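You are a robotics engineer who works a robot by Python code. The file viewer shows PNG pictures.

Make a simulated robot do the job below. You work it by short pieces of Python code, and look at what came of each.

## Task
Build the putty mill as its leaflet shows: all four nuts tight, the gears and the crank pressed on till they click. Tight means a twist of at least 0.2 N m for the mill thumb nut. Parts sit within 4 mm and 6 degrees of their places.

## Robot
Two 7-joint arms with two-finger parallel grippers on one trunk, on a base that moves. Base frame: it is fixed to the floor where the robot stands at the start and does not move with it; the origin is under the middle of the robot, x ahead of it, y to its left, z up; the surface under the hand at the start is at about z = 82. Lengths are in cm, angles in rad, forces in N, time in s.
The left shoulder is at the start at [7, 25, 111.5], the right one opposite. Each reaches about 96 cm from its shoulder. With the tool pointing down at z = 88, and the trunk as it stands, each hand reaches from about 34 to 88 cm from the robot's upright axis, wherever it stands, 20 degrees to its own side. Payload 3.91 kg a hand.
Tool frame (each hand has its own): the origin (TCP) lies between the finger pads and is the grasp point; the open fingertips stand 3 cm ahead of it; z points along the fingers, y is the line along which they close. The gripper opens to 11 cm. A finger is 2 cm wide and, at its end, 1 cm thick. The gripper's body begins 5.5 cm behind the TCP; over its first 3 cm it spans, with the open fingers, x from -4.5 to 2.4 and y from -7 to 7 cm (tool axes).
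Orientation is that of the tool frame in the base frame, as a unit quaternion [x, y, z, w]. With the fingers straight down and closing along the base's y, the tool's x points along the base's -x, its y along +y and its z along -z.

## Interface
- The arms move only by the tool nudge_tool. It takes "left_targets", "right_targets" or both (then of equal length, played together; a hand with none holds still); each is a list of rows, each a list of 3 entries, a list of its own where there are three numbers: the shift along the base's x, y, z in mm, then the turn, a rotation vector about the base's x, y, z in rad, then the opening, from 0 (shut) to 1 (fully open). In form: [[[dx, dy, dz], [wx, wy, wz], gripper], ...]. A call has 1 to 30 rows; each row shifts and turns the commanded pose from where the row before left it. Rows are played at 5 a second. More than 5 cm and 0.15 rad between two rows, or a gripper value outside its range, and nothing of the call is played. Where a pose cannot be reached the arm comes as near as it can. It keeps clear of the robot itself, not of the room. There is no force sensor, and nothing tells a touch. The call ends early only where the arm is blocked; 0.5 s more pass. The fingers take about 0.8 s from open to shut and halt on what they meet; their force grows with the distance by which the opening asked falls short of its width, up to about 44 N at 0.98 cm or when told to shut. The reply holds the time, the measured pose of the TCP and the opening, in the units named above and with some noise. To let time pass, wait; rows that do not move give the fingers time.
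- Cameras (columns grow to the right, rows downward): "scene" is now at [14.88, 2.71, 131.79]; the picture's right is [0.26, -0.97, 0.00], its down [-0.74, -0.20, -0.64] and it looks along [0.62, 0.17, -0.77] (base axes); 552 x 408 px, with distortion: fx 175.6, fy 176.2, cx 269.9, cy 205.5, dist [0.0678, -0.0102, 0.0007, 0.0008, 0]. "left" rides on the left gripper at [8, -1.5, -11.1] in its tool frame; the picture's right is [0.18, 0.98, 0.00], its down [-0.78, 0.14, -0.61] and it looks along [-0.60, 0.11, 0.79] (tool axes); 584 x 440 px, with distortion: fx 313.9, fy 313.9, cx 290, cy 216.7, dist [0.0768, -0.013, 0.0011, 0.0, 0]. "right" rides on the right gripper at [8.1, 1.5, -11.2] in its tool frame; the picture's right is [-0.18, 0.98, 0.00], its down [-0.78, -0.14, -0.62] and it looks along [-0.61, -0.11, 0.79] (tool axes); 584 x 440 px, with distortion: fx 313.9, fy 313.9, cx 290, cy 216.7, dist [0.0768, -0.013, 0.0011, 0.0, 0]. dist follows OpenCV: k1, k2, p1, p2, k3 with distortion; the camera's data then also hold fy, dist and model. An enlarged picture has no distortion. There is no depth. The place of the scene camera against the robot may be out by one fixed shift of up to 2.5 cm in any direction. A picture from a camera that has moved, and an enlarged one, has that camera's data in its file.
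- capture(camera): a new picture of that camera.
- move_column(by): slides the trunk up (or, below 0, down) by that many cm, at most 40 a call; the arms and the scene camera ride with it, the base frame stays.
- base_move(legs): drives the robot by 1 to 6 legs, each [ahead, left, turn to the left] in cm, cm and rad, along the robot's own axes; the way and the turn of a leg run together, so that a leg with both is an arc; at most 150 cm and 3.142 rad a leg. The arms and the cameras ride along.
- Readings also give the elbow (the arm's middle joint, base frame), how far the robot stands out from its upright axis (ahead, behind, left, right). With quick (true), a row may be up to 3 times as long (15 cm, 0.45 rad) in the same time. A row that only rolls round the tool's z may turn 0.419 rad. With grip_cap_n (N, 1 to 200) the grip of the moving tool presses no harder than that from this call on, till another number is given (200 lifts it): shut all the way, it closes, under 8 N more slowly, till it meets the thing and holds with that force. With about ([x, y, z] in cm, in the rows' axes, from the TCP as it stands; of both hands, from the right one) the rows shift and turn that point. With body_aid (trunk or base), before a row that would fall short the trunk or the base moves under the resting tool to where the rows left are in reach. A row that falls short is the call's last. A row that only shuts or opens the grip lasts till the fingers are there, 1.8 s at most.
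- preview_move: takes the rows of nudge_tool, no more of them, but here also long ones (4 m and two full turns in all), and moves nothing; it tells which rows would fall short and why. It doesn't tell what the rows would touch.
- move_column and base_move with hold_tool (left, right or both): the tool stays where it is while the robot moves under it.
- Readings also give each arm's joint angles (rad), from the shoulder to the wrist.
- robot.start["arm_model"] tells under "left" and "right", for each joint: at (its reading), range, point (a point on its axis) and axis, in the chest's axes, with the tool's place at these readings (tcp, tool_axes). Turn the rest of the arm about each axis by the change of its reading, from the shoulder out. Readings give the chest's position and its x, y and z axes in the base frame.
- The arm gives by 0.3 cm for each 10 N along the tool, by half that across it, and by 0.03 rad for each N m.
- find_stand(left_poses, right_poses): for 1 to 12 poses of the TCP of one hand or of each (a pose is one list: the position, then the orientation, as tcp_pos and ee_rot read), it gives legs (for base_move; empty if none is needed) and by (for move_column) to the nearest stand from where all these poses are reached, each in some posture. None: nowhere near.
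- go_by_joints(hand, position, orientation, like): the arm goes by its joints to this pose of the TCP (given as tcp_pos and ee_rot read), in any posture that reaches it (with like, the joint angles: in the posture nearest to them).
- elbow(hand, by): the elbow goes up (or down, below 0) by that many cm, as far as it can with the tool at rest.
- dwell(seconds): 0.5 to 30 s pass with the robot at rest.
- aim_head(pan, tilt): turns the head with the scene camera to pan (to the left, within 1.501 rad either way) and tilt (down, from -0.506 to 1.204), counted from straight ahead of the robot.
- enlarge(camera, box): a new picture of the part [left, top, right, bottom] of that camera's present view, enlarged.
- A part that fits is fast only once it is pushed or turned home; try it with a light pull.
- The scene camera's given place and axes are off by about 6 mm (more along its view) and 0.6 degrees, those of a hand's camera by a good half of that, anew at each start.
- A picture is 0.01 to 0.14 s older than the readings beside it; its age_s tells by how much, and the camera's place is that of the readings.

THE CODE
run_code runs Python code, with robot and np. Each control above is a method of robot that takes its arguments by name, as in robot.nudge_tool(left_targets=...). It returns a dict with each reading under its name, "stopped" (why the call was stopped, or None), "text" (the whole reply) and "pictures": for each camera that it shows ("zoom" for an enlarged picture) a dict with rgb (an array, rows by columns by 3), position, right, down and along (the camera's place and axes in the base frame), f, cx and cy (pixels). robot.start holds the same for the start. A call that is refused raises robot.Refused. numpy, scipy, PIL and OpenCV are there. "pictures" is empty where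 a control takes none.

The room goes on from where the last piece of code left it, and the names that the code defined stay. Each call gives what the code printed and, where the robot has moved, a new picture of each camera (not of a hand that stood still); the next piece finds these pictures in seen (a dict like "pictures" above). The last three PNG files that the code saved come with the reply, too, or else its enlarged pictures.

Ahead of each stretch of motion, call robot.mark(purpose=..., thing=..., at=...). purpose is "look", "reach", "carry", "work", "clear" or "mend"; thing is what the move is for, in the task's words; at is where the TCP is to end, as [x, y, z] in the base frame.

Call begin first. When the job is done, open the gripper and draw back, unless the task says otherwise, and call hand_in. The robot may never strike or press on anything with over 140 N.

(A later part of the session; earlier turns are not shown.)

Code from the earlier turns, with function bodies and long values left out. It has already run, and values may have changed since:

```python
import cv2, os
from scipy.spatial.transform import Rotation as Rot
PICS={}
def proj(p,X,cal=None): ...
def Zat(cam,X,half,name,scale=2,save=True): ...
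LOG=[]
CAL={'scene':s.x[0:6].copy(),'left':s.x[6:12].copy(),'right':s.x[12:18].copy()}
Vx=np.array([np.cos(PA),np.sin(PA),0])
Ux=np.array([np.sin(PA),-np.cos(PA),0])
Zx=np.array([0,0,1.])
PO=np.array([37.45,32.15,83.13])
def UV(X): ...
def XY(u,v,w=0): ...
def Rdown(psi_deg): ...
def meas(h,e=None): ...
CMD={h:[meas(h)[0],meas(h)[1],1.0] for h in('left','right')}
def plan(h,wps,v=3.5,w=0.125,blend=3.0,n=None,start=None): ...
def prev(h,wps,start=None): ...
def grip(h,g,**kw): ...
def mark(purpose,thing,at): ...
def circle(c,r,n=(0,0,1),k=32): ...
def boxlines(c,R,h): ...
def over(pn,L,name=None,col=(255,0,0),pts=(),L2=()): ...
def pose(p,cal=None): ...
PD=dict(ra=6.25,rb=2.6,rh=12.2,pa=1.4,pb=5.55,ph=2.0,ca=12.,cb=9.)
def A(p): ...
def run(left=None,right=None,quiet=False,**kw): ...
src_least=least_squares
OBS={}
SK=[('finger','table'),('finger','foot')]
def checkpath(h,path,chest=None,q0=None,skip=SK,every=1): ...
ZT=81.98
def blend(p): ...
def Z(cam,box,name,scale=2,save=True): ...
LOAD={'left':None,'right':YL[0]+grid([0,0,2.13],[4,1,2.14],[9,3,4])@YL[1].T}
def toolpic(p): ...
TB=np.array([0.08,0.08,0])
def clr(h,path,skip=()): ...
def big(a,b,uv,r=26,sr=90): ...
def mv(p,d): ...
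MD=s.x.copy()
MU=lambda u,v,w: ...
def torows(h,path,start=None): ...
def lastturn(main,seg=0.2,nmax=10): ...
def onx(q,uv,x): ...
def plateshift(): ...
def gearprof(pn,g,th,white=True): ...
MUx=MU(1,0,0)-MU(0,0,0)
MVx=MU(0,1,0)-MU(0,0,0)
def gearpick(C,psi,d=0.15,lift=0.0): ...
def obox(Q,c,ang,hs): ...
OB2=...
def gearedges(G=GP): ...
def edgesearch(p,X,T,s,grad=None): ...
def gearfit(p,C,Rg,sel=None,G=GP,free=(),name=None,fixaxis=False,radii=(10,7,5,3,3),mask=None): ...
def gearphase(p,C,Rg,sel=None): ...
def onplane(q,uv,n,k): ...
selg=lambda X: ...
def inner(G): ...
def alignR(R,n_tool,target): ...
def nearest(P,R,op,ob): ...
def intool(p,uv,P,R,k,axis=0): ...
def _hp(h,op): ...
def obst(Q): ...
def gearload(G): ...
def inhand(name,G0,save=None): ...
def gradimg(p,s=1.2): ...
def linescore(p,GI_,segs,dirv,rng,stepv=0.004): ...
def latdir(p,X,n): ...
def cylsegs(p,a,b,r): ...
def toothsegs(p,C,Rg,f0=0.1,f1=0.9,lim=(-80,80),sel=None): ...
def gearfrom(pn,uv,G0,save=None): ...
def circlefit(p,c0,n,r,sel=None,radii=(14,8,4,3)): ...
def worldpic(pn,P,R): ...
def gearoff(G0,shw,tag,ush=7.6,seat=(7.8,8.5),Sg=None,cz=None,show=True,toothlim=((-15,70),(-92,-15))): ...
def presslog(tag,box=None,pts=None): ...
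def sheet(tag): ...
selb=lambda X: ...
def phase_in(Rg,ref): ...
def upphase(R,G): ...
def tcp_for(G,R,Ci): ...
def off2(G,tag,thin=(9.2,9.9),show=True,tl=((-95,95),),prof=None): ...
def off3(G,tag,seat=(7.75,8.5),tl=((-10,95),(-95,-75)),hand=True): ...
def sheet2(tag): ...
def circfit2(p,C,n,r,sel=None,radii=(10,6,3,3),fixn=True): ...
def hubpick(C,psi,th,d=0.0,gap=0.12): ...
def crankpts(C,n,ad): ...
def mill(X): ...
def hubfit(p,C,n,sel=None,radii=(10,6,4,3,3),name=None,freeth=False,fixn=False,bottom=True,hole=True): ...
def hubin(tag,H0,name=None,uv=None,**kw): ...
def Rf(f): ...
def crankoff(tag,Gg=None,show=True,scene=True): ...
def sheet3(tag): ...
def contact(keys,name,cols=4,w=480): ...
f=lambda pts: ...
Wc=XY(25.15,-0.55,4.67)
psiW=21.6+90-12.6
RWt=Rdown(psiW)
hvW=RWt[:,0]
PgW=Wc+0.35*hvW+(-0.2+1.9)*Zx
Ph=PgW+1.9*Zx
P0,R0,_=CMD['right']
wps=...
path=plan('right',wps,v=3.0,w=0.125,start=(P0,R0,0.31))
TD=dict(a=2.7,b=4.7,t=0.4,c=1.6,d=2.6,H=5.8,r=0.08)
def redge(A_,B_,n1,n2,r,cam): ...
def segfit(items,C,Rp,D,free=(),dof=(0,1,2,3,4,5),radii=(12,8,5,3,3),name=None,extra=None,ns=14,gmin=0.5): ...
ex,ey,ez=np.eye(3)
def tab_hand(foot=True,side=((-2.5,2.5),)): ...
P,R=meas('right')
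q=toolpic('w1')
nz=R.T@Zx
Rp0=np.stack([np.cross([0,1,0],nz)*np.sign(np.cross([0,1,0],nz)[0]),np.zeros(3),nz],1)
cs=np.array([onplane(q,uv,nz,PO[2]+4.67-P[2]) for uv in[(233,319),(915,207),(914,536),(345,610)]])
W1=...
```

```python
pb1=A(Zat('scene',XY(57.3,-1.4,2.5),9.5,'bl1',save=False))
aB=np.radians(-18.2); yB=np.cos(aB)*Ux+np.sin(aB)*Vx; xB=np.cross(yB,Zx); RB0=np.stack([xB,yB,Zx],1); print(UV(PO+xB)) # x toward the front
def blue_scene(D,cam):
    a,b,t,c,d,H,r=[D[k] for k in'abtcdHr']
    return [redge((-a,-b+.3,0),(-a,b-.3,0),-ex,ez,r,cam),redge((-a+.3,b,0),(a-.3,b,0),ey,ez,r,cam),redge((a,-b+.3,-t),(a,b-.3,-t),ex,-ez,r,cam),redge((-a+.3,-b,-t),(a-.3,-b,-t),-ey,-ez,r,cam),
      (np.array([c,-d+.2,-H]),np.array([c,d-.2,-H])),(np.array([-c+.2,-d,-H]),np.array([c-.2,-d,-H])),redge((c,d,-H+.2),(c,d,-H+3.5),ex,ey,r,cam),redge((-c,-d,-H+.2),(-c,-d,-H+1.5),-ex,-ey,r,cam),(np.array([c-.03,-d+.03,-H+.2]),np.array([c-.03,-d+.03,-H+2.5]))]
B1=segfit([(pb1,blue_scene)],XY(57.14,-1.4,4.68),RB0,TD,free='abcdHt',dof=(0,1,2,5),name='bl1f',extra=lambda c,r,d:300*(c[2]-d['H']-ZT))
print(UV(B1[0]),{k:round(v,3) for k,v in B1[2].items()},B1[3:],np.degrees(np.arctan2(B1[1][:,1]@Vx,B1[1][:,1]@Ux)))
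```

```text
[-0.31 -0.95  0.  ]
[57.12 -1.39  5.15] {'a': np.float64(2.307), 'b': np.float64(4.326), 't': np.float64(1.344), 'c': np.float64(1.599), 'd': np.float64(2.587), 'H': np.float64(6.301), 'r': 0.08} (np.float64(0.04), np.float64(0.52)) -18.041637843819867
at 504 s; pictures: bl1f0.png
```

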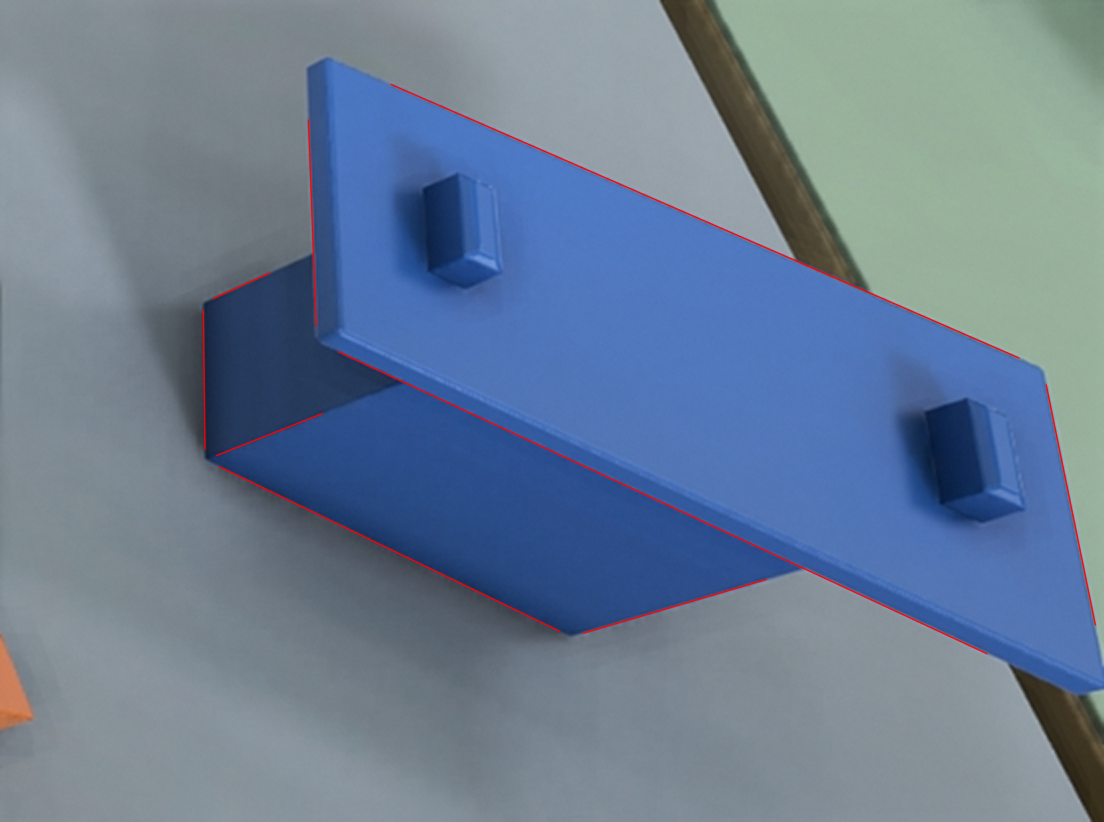

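```python
B1=segfit([(pb1,blue_scene)],XY(57.12,-1.39,4.68),B1[1],TD,free='abcdH',dof=(0,1,2,5),radii=(6,4,3),extra=lambda c,r,d:300*(c[2]-d['H']-ZT))
print(UV(B1[0]),{k:round(v,3) for k,v in B1[2].items()},B1[3:],np.degrees(np.arctan2(B1[1][:,1]@Vx,B1[1][:,1]@Ux)))
TD=dict(a=2.7,b=4.67,t=0.4,c=1.6,d=2.59,H=5.83,r=0.08)
W1=segfit([(q,tab_hand(1.5))],W1[0],W1[1],TD,radii=(6,4,3)); print(W1[0],W1[1][:,2],nz,W1[3:],UV(P+R@(W1[0]-TB)))
```

```text
[57.13 -1.39  4.73] {'a': np.float64(2.728), 'b': np.float64(4.698), 't': 0.4, 'c': np.float64(1.595), 'd': np.float64(2.59), 'H': np.float64(5.882), 'r': 0.08} (np.float64(0.45), np.float64(0.61)) -18.056621612404406
[-0.3903  0.2361  3.5815] [ 0.0003 -0.0008 -1.    ] [ 0.  0. -1.] (np.float64(0.25), np.float64(0.55)) [25.24 -0.56  4.72]
at 504 s; pictures: none, as the robot has not moved
```

```python
dt=(W1[0]-TB)-np.array([-0.35,0,1.7]); yaw=np.arctan2(W1[1][1,0],W1[1][0,0])
Rn=CMD['right'][1]@Rot.from_rotvec([0,0,yaw]).as_matrix(); Pn=CMD['right'][0]+R@dt
mark('reach','white table',Pn)
run(right=plan('right',[(Pn,Rn,0.96)],v=1.2),quiet=True)
grip('right',0.0,grip_cap_n=20)
BOXT=[150,85,430,295]
def tabin(tag,W0,name=None,foot=0.8,**kw):
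    Z('right',BOXT,tag,save=False); q=toolpic(tag)
    W=segfit([(q,tab_hand(foot,side=((1.9,2.5),(-2.5,-1.3))))],W0[0],W0[1],TD,name=name,**kw); print('table in hand',W[0],Rot.from_matrix(np.diag([1,-1,-1.])@W[1]).as_rotvec().round(4),W[3:],'w',LOG[-1]['right_gripper_width']); return W
W2=tabin('w2',(np.array([-0.35,0,1.7])+TB,np.diag([1,-1,-1.])),name='w2f',radii=(20,14,8,5,3,3))
```

```text
right t 505.9 P [46.29  8.87 89.55] UV [24.9  -0.35  6.42] head 98.4 err [-0.03  0.05  0.03] [-0.007  0.001 -0.002] w 9.34 q [1.819, 0.539, -1.915, 2.196, -1.52, 1.279, 0.272] elb [58.48, -24.77, 119.15]
table in hand [-0.3212  0.0784  1.6267] [-0.0012 -0.0041  0.0028] (np.float64(0.48), np.float64(0.56)) w 9.34
at 506 s; pictures: scene, right, w2f0.png
```

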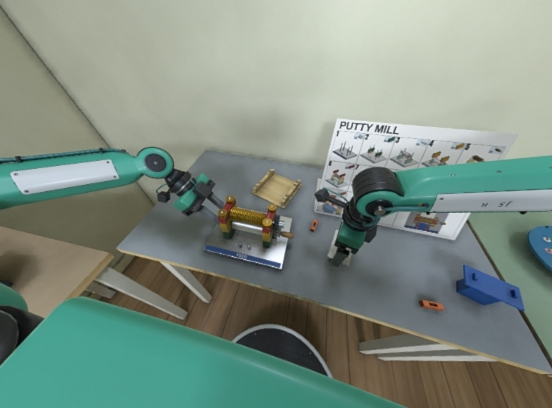

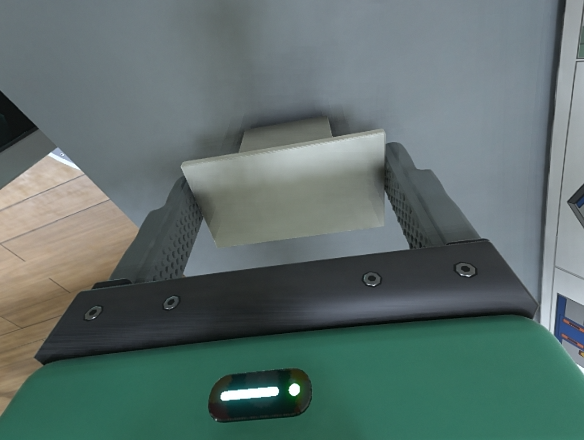

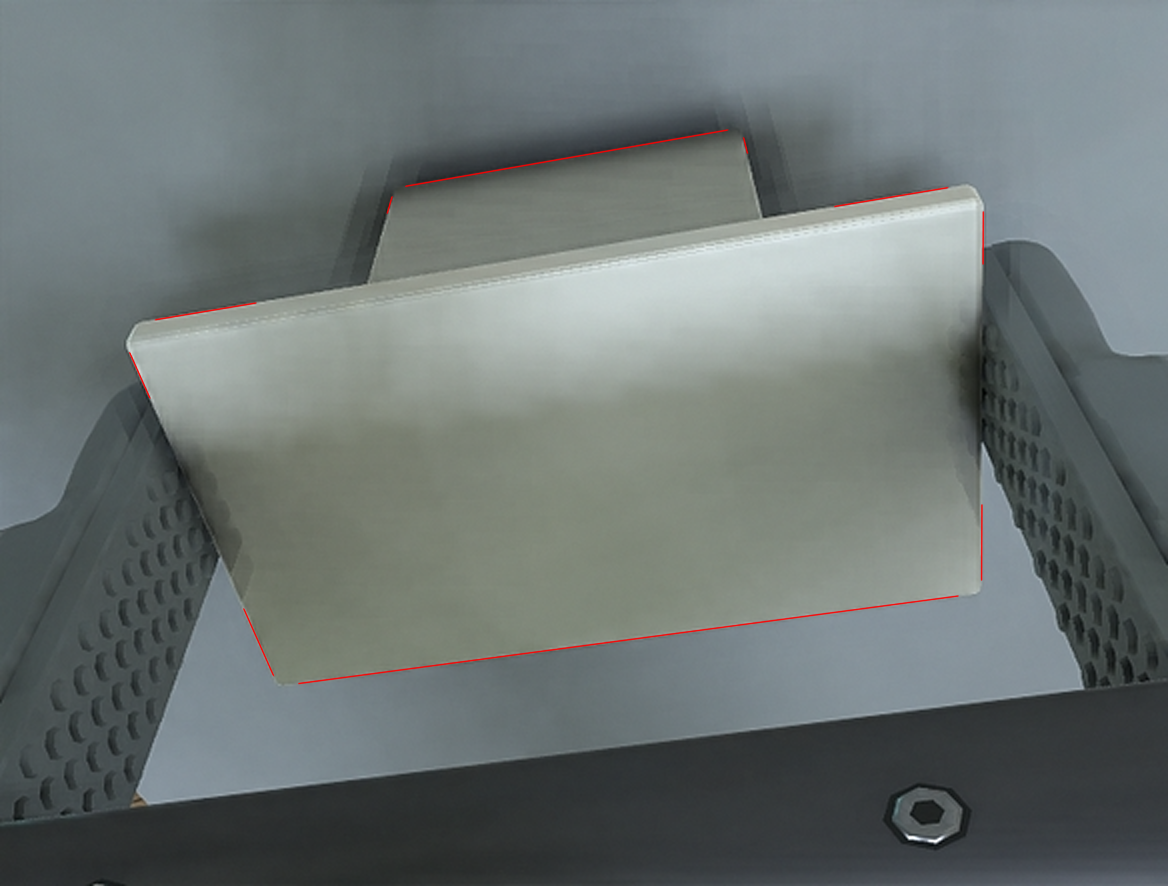

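```python
print(PD)
def milllines():
    Rm=np.stack([MUx,MVx,Zx],1); L=boxlines(MU(0,0,-0.575),Rm,[11.93,8.93,0.575])[1:2]
    for s in(-1,1):
        L+=boxlines(MU(6.2*s,0,1.925),Rm,[1,3.98,1.925])
        for t in(-1,1): L+=[circle(MU(1.4*s,5.5*t,k),0.4,Zx) for k in(0,1.88)]+[circle(MU(PD['ra']*s,PD['rb']*t,12.08),0.2,Zx)]
    return L
pm=A(Zat('scene',MU(0,-2,3),15,'ml0',save=False)); over('ml0',milllines(),'ml0f')
pl=A(Z('left',[150,50,430,260],'lv1',save=False)); over('lv1',milllines(),'lv1f')
```

```text
{'ra': 6.2, 'rb': 2.6, 'rh': 12.08, 'pa': 1.4, 'pb': 5.5, 'ph': 1.98, 'ca': 11.93, 'cb': 8.93}
at 506 s; pictures: ml0f.png, lv1f.png
```

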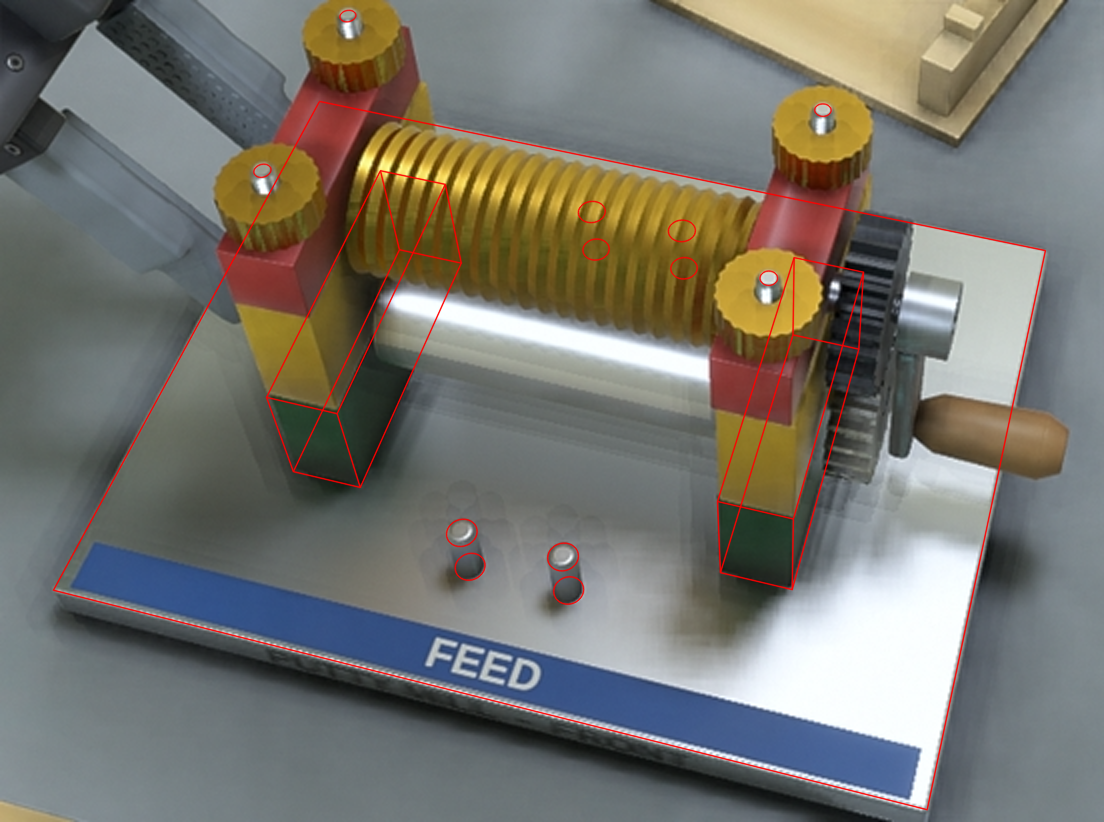

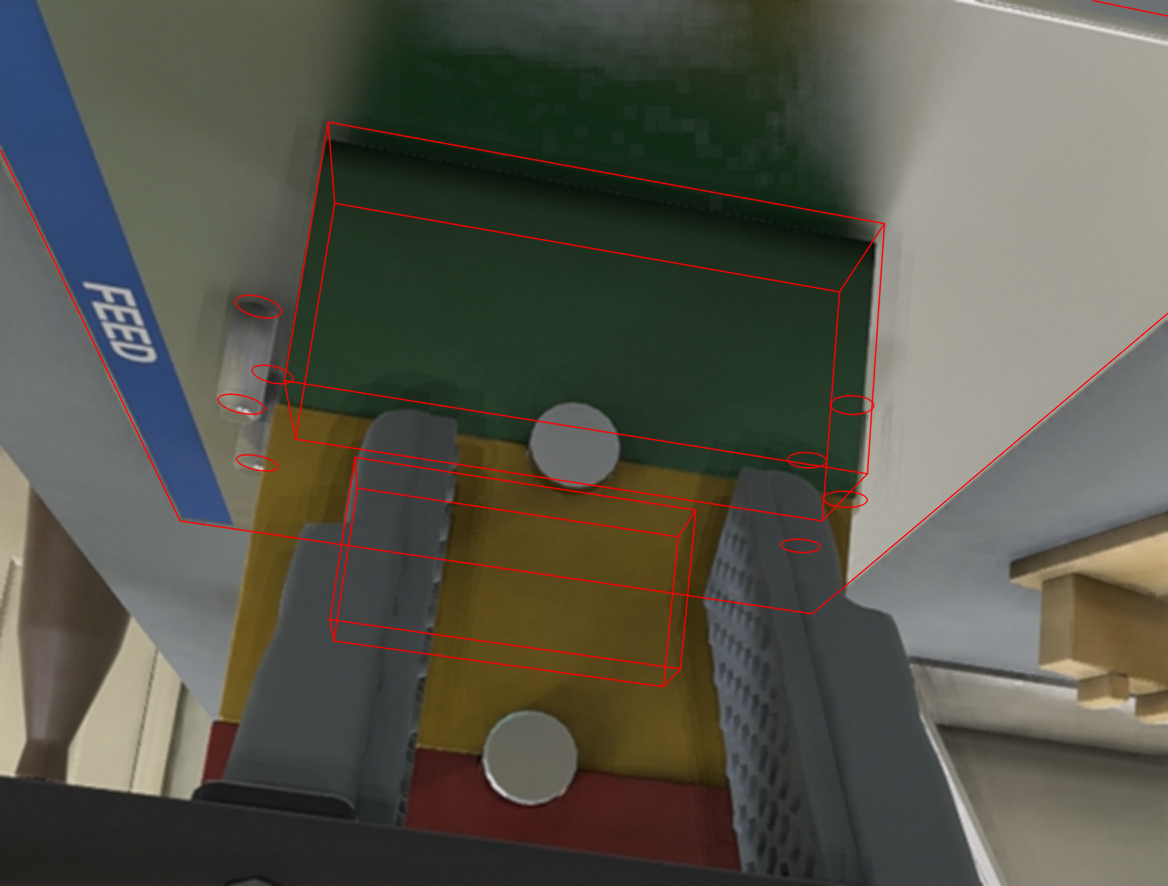

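```python
RM=np.stack([MUx,MVx,Zx],1); OM=MU(0,0,0)
def inmill(p,C,Rp):
    """the picture with its camera in the axes of the part fitted at C,Rp"""
    Rc,t=pose(p); q={k:v for k,v in p.items() if k!='adj'}; R2=Rp.T@Rc; t2=Rp.T@(t-C); c=CAL[p['cam']]
    R0=R2@Rot.from_rotvec(c[3:6]).as_matrix().T; q['position']=t2-R0@c[:3]-(c[6:9] if len(c)>6 else 0); q['right'],q['down'],q['along']=R0.T; return q
def cylsil(a,b,r,cam):
    a,b=np.array(a,float),np.array(b,float); s=np.cross(b-a,a-cam); s/=np.linalg.norm(s); return [(a+r*s,b+r*s),(a-r*s,b-r*s)]
A_=lambda *v:np.array(v,float)
def mill_left(pins=True,front=True,back=True):
    def fn(D,cam):
        v=D['v']; S=[(A_(-7.2,-3.8,3.85),A_(-7.2,-2.9,3.85)),(A_(-7.2,-1.4,3.85),A_(-7.2,-.8,3.85)),(A_(-7.2,.8,3.85),A_(-7.2,1.5,3.85)),(A_(-7.2,-1.2,8.15),A_(-7.2,-.8,8.15)),(A_(-7.2,.8,8.15),A_(-7.2,2,8.15))]
        S+=[redge((-7.2,-v,.5),(-7.2,-v,3.6),-ex,-ey,.05,cam),redge((-7.2,v,.5),(-7.2,v,3.6),-ex,ey,.05,cam),redge((-7.2,-v,5),(-7.2,-v,8),-ex,-ey,.05,cam)]
        S+=[redge((-5,9,0),(-3,9,0),ey,ez,.1,cam),redge((-2,-9,0),(9,-9,0),-ey,ez,.1,cam),(A_(-11.97,4.5,-.03),A_(-11.97,6.3,-.03))]
        if back: S.append(redge((-3,9,0),(9,9,0),ey,ez,.1,cam))
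        if pins: S+=cylsil((-1.4,-5.5,.3),(-1.4,-5.5,1.7),.4,cam)
        return S
    return fn
ML=segfit([(pl,mill_left())],OM+0.3*Zx,RM,dict(v=4.0),radii=(16,10,6,4,3),name='lv1m',free='v',extra=lambda c,r,d:20*(d['v']-4)); print(mill(ML[0]),Rot.from_matrix(RM.T@ML[1]).as_rotvec(),ML[2:])
def tabload(W):
    S=[]
    for x in np.linspace(-1,1,5):
        for y in np.linspace(-1,1,7):
            if max(abs(x),abs(y))==1: S+=[(2.7*x,4.7*y,0),(2.7*x,4.7*y,-.4),(1.6*x,2.6*y,-5.83),(1.6*x,2.6*y,-3)]
    return W[0]-TB+np.array(S)@W[1].T
LOAD['right']=tabload(W2); OB2.pop('white'); OBS.pop('gears')
OB2['crank']=([MD[0]+11.2,MD[1],6],0,[2.4,1.1,3.3]); OB2['gearsM']=([MD[0]+8.1,MD[1],6.1],0,[0.8,2.3,4.5])
def tcp_table(W,C,Rp): R=Rp@W[1].T; return C-R@(W[0]-TB),R
RpW=np.stack([MVx,-MUx,Zx],1)
Pt,Rt=tcp_table(W2,MU(0,5.5-0.15,5.83+1.98+0.6+0.25),RpW)
Pc,Rc,_=CMD['right']
def Rf(f): return Rot.from_rotvec(f*Rot.from_matrix(Rt@Rc.T).as_rotvec()).as_matrix()@Rc
wps=[(Pc+3.5*Zx,Rc,None),(XY(16,9.5,UV(Pt)[2]+0.3),Rf(0.65),None),(Pt+4.2*MVx+2.0*MUx,Rt,None),(Pt+3.0*MVx,Rt,None),(Pt,Rt,None)]
path=plan('right',wps,v=2.8,w=0.11,blend=2.0); print(len(path),clr('right',path)); checkpath('right',path)
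print([ (mill(p+r@(W2[0]-TB)).round(1).tolist()) for p,r,g in path[-8:]])
```

```text
[ 0.0941 -0.0297  0.0884] [-0.0013  0.0229  0.0113] ({'v': np.float64(4.010472436422289)}, np.float64(0.66), np.float64(1.9))
19 [(-1.38, 'load', 'mill'), (1.04, 'load', 'table'), (1.8, 'load', 'cradle'), (2.12, 'load', 'ushaft'), (2.65, 'load', 'gearsM')]
worst [((-1.38, 'load', 'mill'), 18, np.float64(0.0), [1.58, -0.1, -1.56, 1.48, -1.56, 1.58, 1.58]), ((-0.31, 'load', 'mill'), 17, np.float64(0.0), [1.58, -0.1, -1.56, 1.45, -1.56, 1.58, 1.55]), ((1.04, 'load', 'table'), 0, np.float64(0.0), [1.55, 0.59, -1.6, 2.19, -1.61, 1.55, 0.26])] max ik err 0.0 end q [1.58, -0.1, -1.56, 1.48, -1.56, 1.58, 1.58]
[[13.4, 9.3, 8.9], [10.7, 9.3, 8.8], [8.0, 9.4, 8.8], [5.3, 9.5, 8.7], [2.6, 9.4, 8.7], [0.6, 8.2, 8.7], [0.0, 6.4, 8.7], [0.0, 5.4, 8.7]]
at 506 s; pictures: lv1m0.png
```

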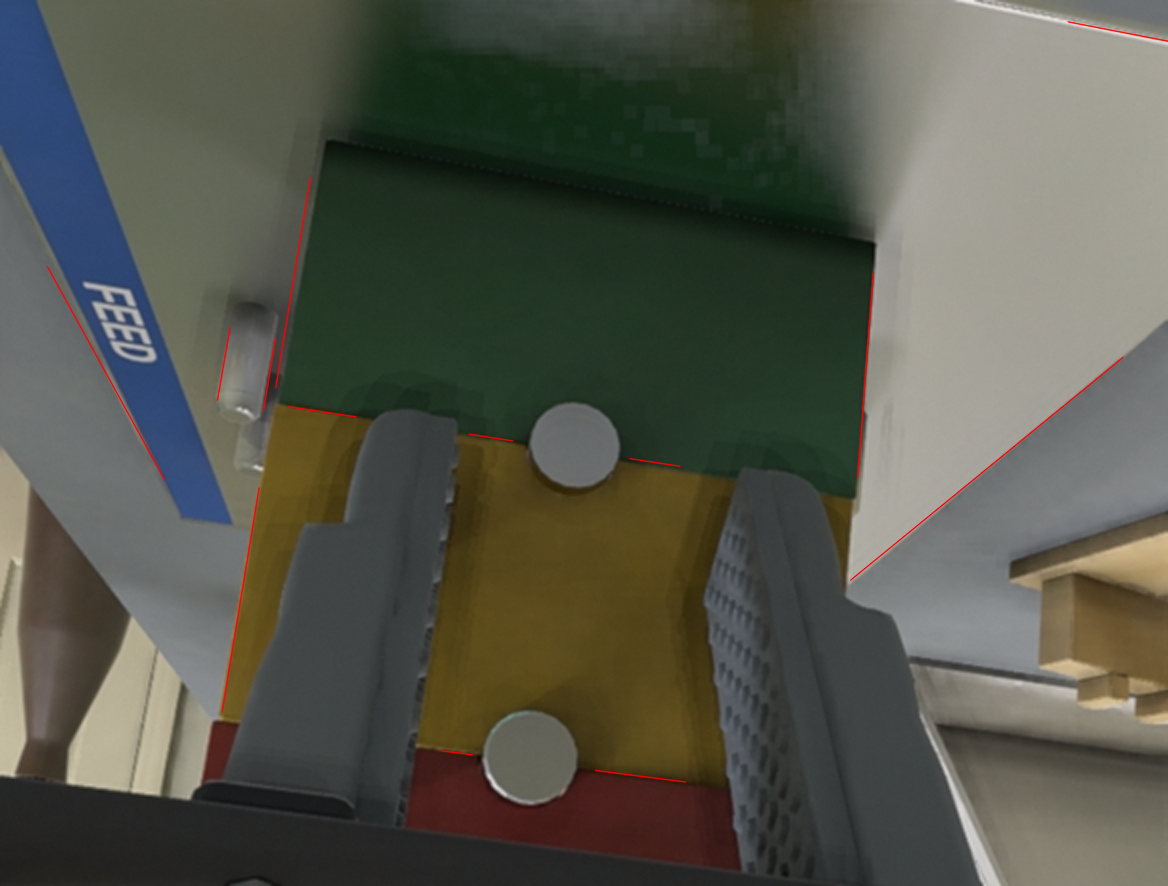

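```python
Pt,Rt=tcp_table(W2,MU(0,5.5,5.83+1.98+0.6+0.25),RpW)
wps=[(Pc+3.5*Zx,Rc,None),(XY(16,9.5,UV(Pt)[2]+0.3),Rf(0.65),None),(Pt+4.0*MVx+2.0*MUx,Rt,None),(Pt+3.0*MVx,Rt,None),(Pt,Rt,None)]
print(prev('right',wps))
path=plan('right',wps,v=2.6,w=0.11,blend=2.0)
mark('carry','white table',Pt)
run(right=path)
W3=tabin('w3',W2,radii=(10,6,4,3))
Z('right',[60,20,520,365],'w3a'); Z('left',[230,90,430,240],'w3l'); Zat('scene',MU(0,4,8),10,'w3s')
```

```text
every row is in reach
right t 510.4 P [42.17 35.46 93.46] UV [-1.34  5.61 10.33] head 21.7 err [-0.1  -0.2   0.04] [ 0.    -0.002 -0.003] w 9.34 q [1.862, -0.124, -1.843, 1.501, -1.25, 1.293, 1.541] elb [52.56, 0.63, 122.22]
table in hand [-0.3227  0.072   1.6337] [-0.0016 -0.0043  0.002 ] (np.float64(0.07), np.float64(0.48)) w 9.34
at 510 s; pictures: scene, right, w3a.png, w3l.png, w3s.png
```

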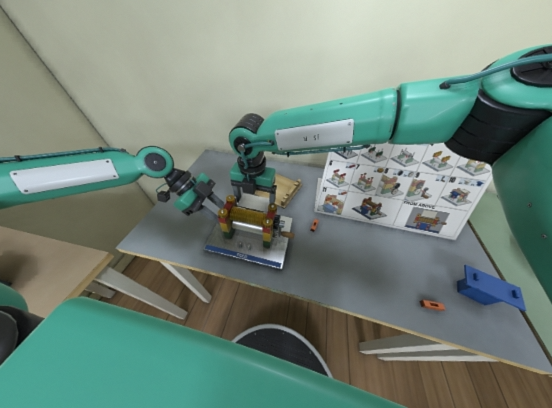

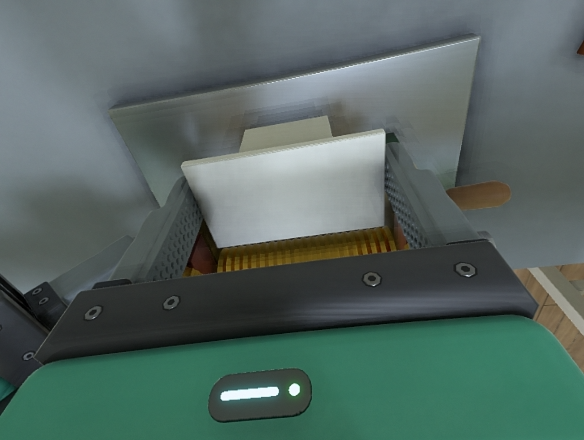

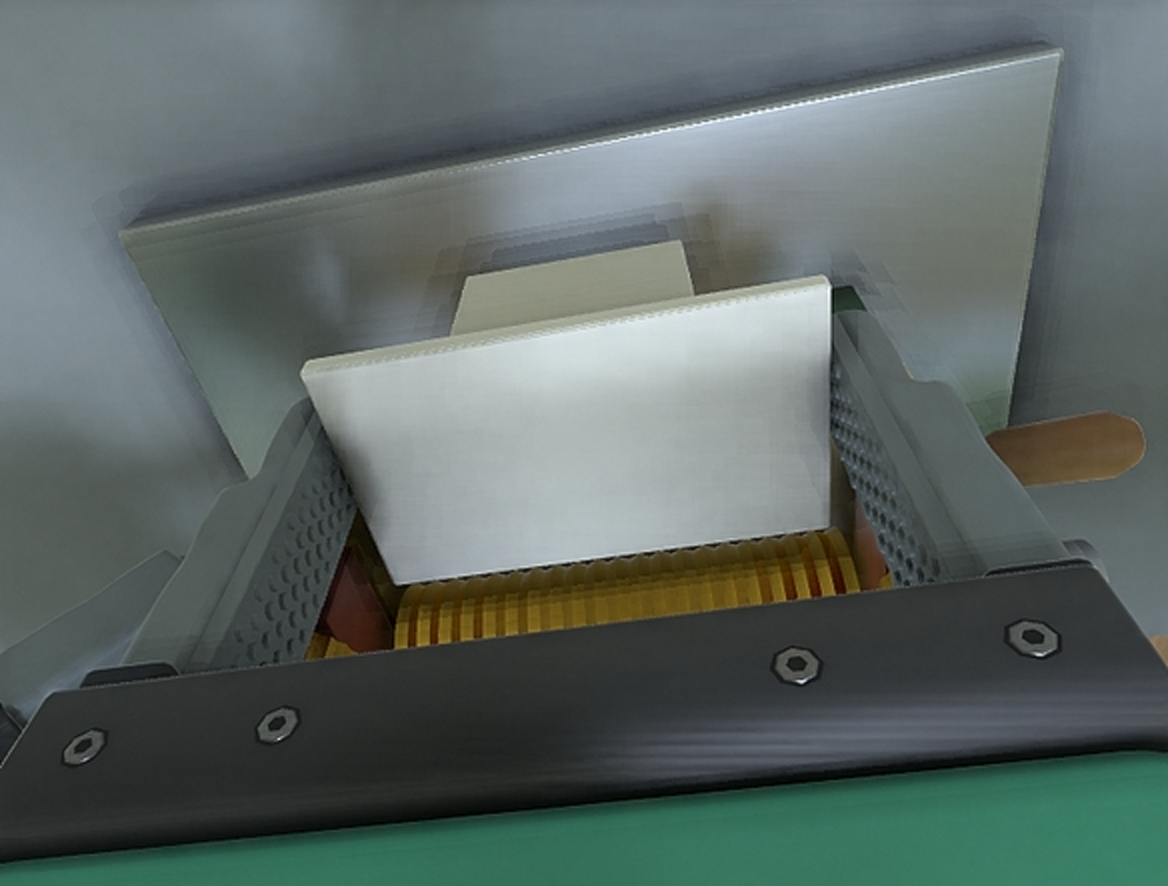

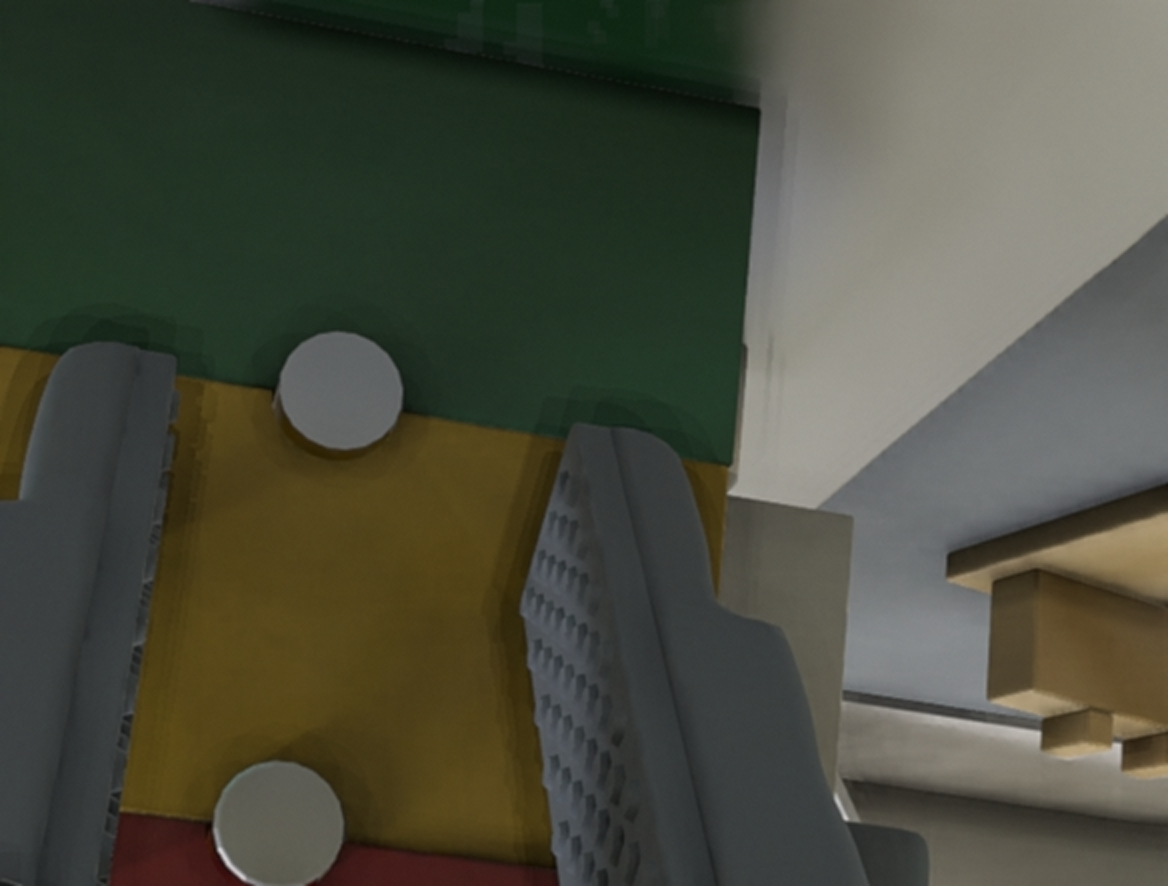

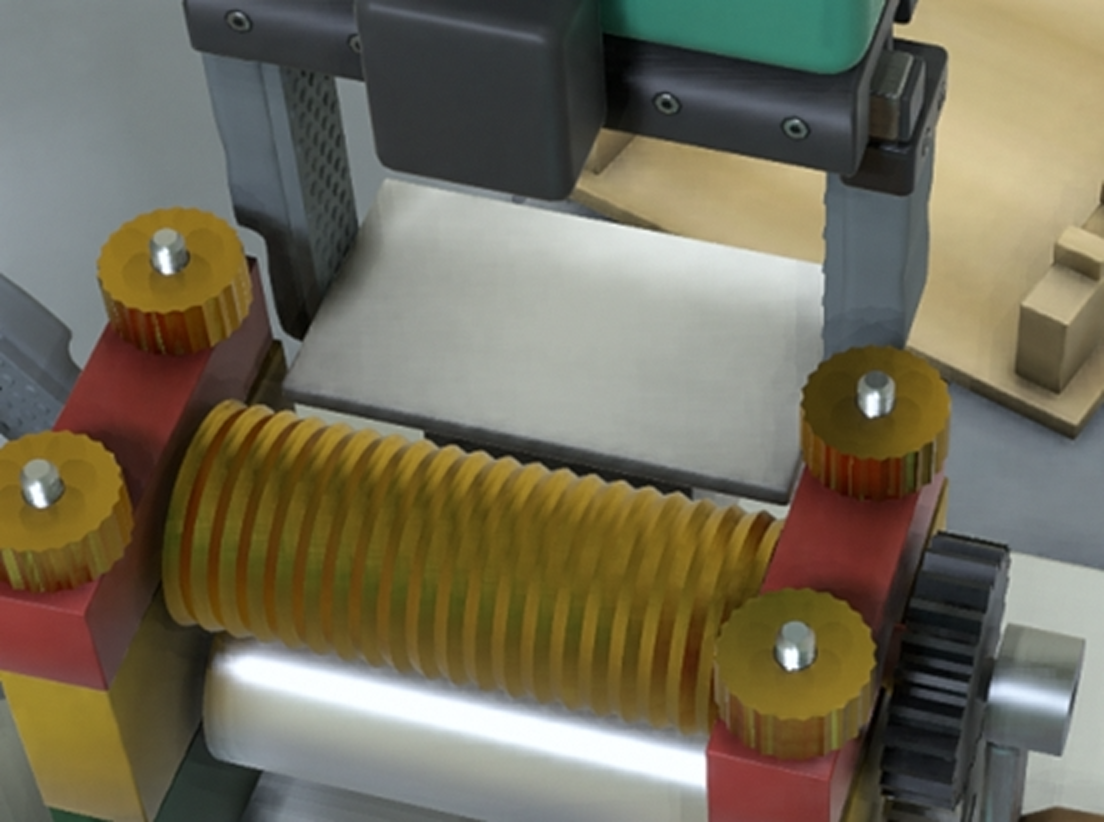

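```python
def mill_scene(front=True):
    def fn(D,cam):
        S=[redge((12,-8,-1.15),(12,-4,-1.15),ex,-ez,.1,cam),redge((10.5,9,0),(11.7,9,0),ey,ez,.1,cam),redge((-12,-8.5,0),(-12,-3,0),-ex,ez,.1,cam)][1:]
        for s in(-1,1):
            S+=[(A_(6.2*s-.8,-4,3.85),A_(6.2*s+.8,-4,3.85)),redge((6.2*s-1,-4,4.2),(6.2*s-1,-4,6.2),-ex,-ey,.05,cam),redge((6.2*s-1,-4,.8),(6.2*s-1,-4,3.5),-ex,-ey,.05,cam)]
            if front: S+=cylsil((1.4*s,-5.5,.6),(1.4*s,-5.5,1.7),.4,cam)
            for t in(-1,1): S+=cylsil((6.2*s,2.6*t,11.55),(6.2*s,2.6*t,11.9),.3,cam)
        return S
    return fn
def mill_left2(fpin=True,bpin=False,back=(-3,3),frontedge=(-2,9)):
    def fn(D,cam):
        v=D['v']; S=[(A_(-7.2,-3.8,3.85),A_(-7.2,-2.9,3.85)),(A_(-7.2,-1.4,3.85),A_(-7.2,-.8,3.85)),(A_(-7.2,.8,3.85),A_(-7.2,1.5,3.85)),(A_(-7.2,-1.2,8.15),A_(-7.2,-.8,8.15)),(A_(-7.2,.8,8.15),A_(-7.2,2,8.15))]
        S+=[redge((-7.2,-v,.5),(-7.2,-v,3.6),-ex,-ey,.05,cam),redge((-7.2,v,.3),(-7.2,v,2.4),-ex,ey,.05,cam),redge((-7.2,-v,5.5),(-7.2,-v,8),-ex,-ey,.05,cam),(A_(-7.2,-3.8,0),A_(-7.2,-3.4,0)),(A_(-7.2,3.4,0),A_(-7.2,3.8,0))]
        S+=[redge((back[0],9,0),(back[1],9,0),ey,ez,.1,cam),redge((frontedge[0],-9,0),(frontedge[1],-9,0),-ey,ez,.1,cam)]
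        if fpin: S+=cylsil((-1.4,-5.5,.3),(-1.4,-5.5,1.7),.4,cam)
        if bpin: S+=[s for s in cylsil((-1.4,5.5,.3),(-1.4,5.5,1.6),.4,cam) if s[0][1]>5.5]
        return S
    return fn
pl=A(Z('left',[150,60,420,263],'w3l2',save=False))
prior=lambda c,r,d:np.r_[30*(d['v']-4),300*Rot.from_matrix(RM.T@r).as_rotvec()[:2]]
ML=segfit([(pl,mill_left2(bpin=True))],MU(0.1,0,0.25),RM,dict(v=4.0),radii=(8,5,4,3),name='w3lm',free='v',extra=prior); print(mill(ML[0]),Rot.from_matrix(RM.T@ML[1]).as_rotvec(),ML[2:])
psn=A(Zat('scene',MU(0,0,5),14,'w3s2',save=False))
MS=segfit([(psn,mill_scene())],OM,RM,{},dof=(0,1,5),radii=(5,4,3),name='w3sm'); print(mill(MS[0]),Rot.from_matrix(RM.T@MS[1]).as_rotvec(),MS[2:])
```

```text
[ 0.1103 -0.0507 -0.0133] [ 0.0127  0.0366 -0.0027] ({'v': np.float64(3.989766912095053)}, np.float64(0.96), np.float64(2.05))
[-0.018   0.0747  0.    ] [ 0.      0.     -0.0038] ({}, np.float64(0.52), np.float64(1.47))
at 510 s; pictures: w3lm0.png, w3sm0.png
```

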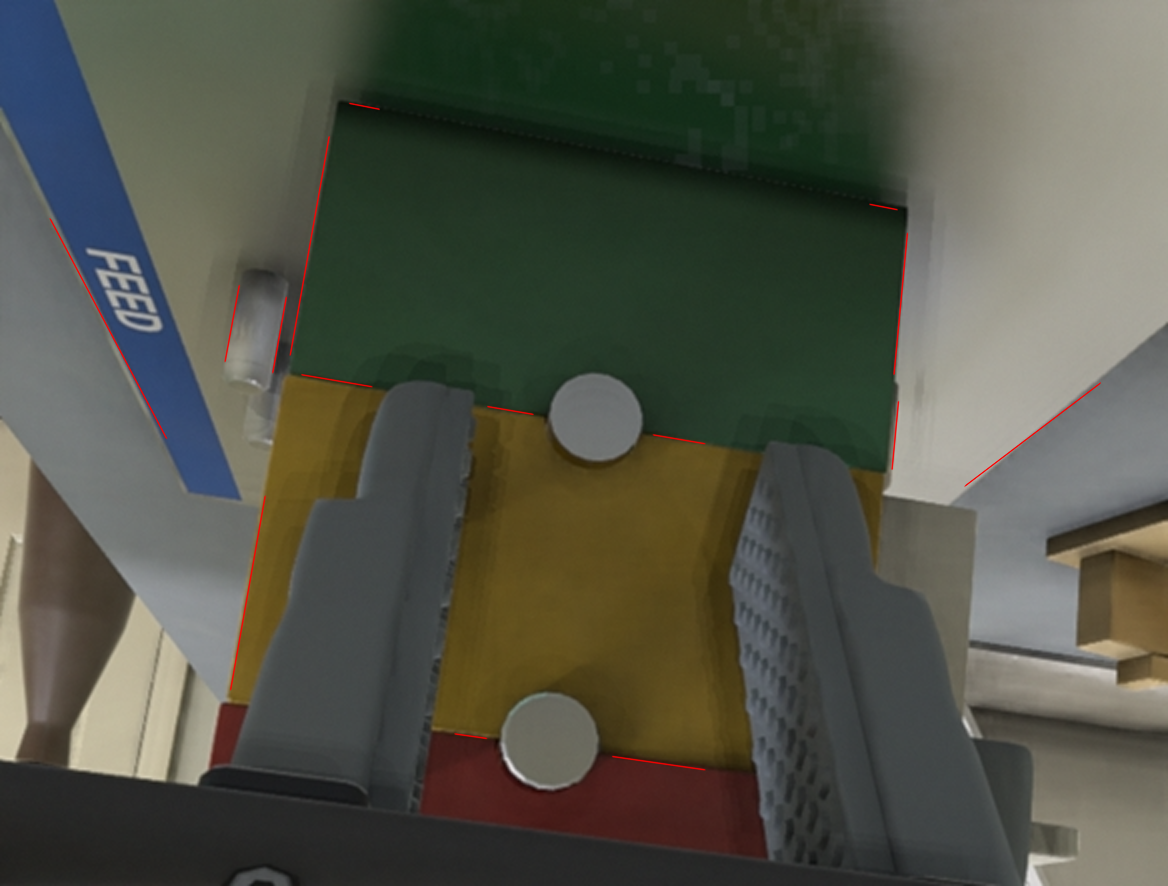

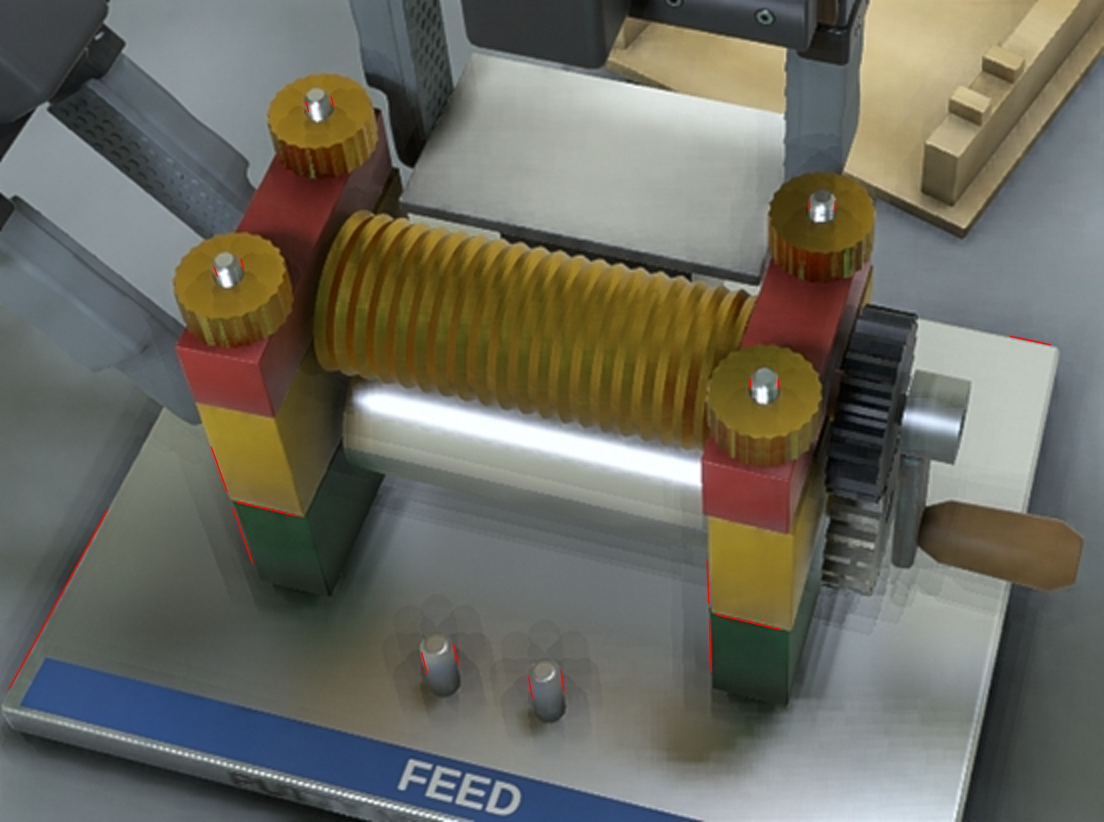

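```python
def mill_left2(fpin=True,bpin=False,back=(-3,3),frontedge=(-2,9)):
    def fn(D,cam):
        v,h1,h2,e=D['v'],D['h1'],D['h2'],D['e']; S=[(A_(-7.2,a,h),A_(-7.2,b,h)) for a,b,h in((-3.8,-2.9,h1),(-1.4,-.8,h1),(.8,1.5,h1),(-1.2,-.8,h2),(.8,2,h2))]
        S+=[redge((-7.2,-v,.5),(-7.2,-v,3.6),-ex,-ey,.05,cam),redge((-7.2,v,.3),(-7.2,v,2.4),-ex,ey,.05,cam),redge((-7.2,-v,5.5),(-7.2,-v,8),-ex,-ey,.05,cam),(A_(-7.2,-3.8,0),A_(-7.2,-3.4,0)),(A_(-7.2,3.4,0),A_(-7.2,3.8,0))]
        S+=[redge((back[0],e,0),(back[1],e,0),ey,ez,.1,cam),redge((frontedge[0],-e,0),(frontedge[1],-e,0),-ey,ez,.1,cam)]
        if fpin: S+=cylsil((-1.4,-5.5,.3),(-1.4,-5.5,1.7),.4,cam)
        if bpin: S+=[s for s in cylsil((-1.4,5.5,.3),(-1.4,5.5,1.6),.4,cam) if s[0][1]>5.5]
        return S
    return fn
prior=lambda c,r,d:np.r_[30*(d['v']-4),30*(d['e']-9),500*Rot.from_matrix(RM.T@r).as_rotvec()[:2]]
ML=segfit([(pl,mill_left2(bpin=True))],MU(0.1,0,0.2),RM,dict(v=4.0,h1=4.0,h2=8.3,e=9.0),radii=(10,6,4,3),name='w3lm',free=('v','h1','h2','e'),extra=prior); print(mill(ML[0]),Rot.from_matrix(RM.T@ML[1]).as_rotvec(),ML[2:])
ql=inmill(pl,ML[0],ML[1]); qs=inmill(psn,MS[0],MS[1])
def wt_left(D,cam):   # part axes: x back, y = -U
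    a,b,t,c,d,H,r=[D[k] for k in'abtcdHr']; return [redge((c,d,-H+.2),(c,d,-H+2.2),ex,ey,r,cam),(A_(0.5,d,-H),A_(c-.15,d,-H))]
def wt_scene(D,cam):
    a,b,t,c,d,H,r=[D[k] for k in'abtcdHr']; return [redge((a,-b+.8,0),(a,-.5,0),ex,ez,r,cam),redge((-a+.2,b,0),(-a+1.3,b,0),ey,ez,r,cam),redge((.8,b,0),(a-.2,b,0),ey,ez,r,cam),redge((-a,2.9,-t),(-a,b-.3,-t),-ex,-ez,r,cam)]
P,R=meas('right'); Cw=mill(P+R@(W3[0]-TB)); Rw=RM.T@R@W3[1]; print('reading',Cw,Rot.from_matrix(Rw@np.stack([ey,-ex,ez],1).T).as_rotvec())
T1=segfit([(ql,wt_left),(qs,wt_scene)],Cw-0.15*ez,Rw,TD,dof=(0,1,2),radii=(14,8,5,3),name='w3t'); print('top',T1[0],'foot',T1[0]-5.83*T1[1][:,2],T1[3:])
```

```text
[ 0.1483 -0.0422  0.1825] [ 0.011   0.0011 -0.001 ] ({'v': np.float64(3.9753922383471822), 'h1': np.float64(3.969833634062885), 'h2': np.float64(8.237627196493905), 'e': np.float64(8.80962063204066)}, np.float64(0.5), np.float64(0.97))
reading [0.1432 5.338  8.6971] [ 0.0023 -0.0012 -0.0037]
top [-0.145   5.4525  8.3214] foot [-0.1378  5.4658  2.4914] (np.float64(0.87), np.float64(2.84))
at 510 s; pictures: w3lm0.png, w3t0.png, w3t1.png
```

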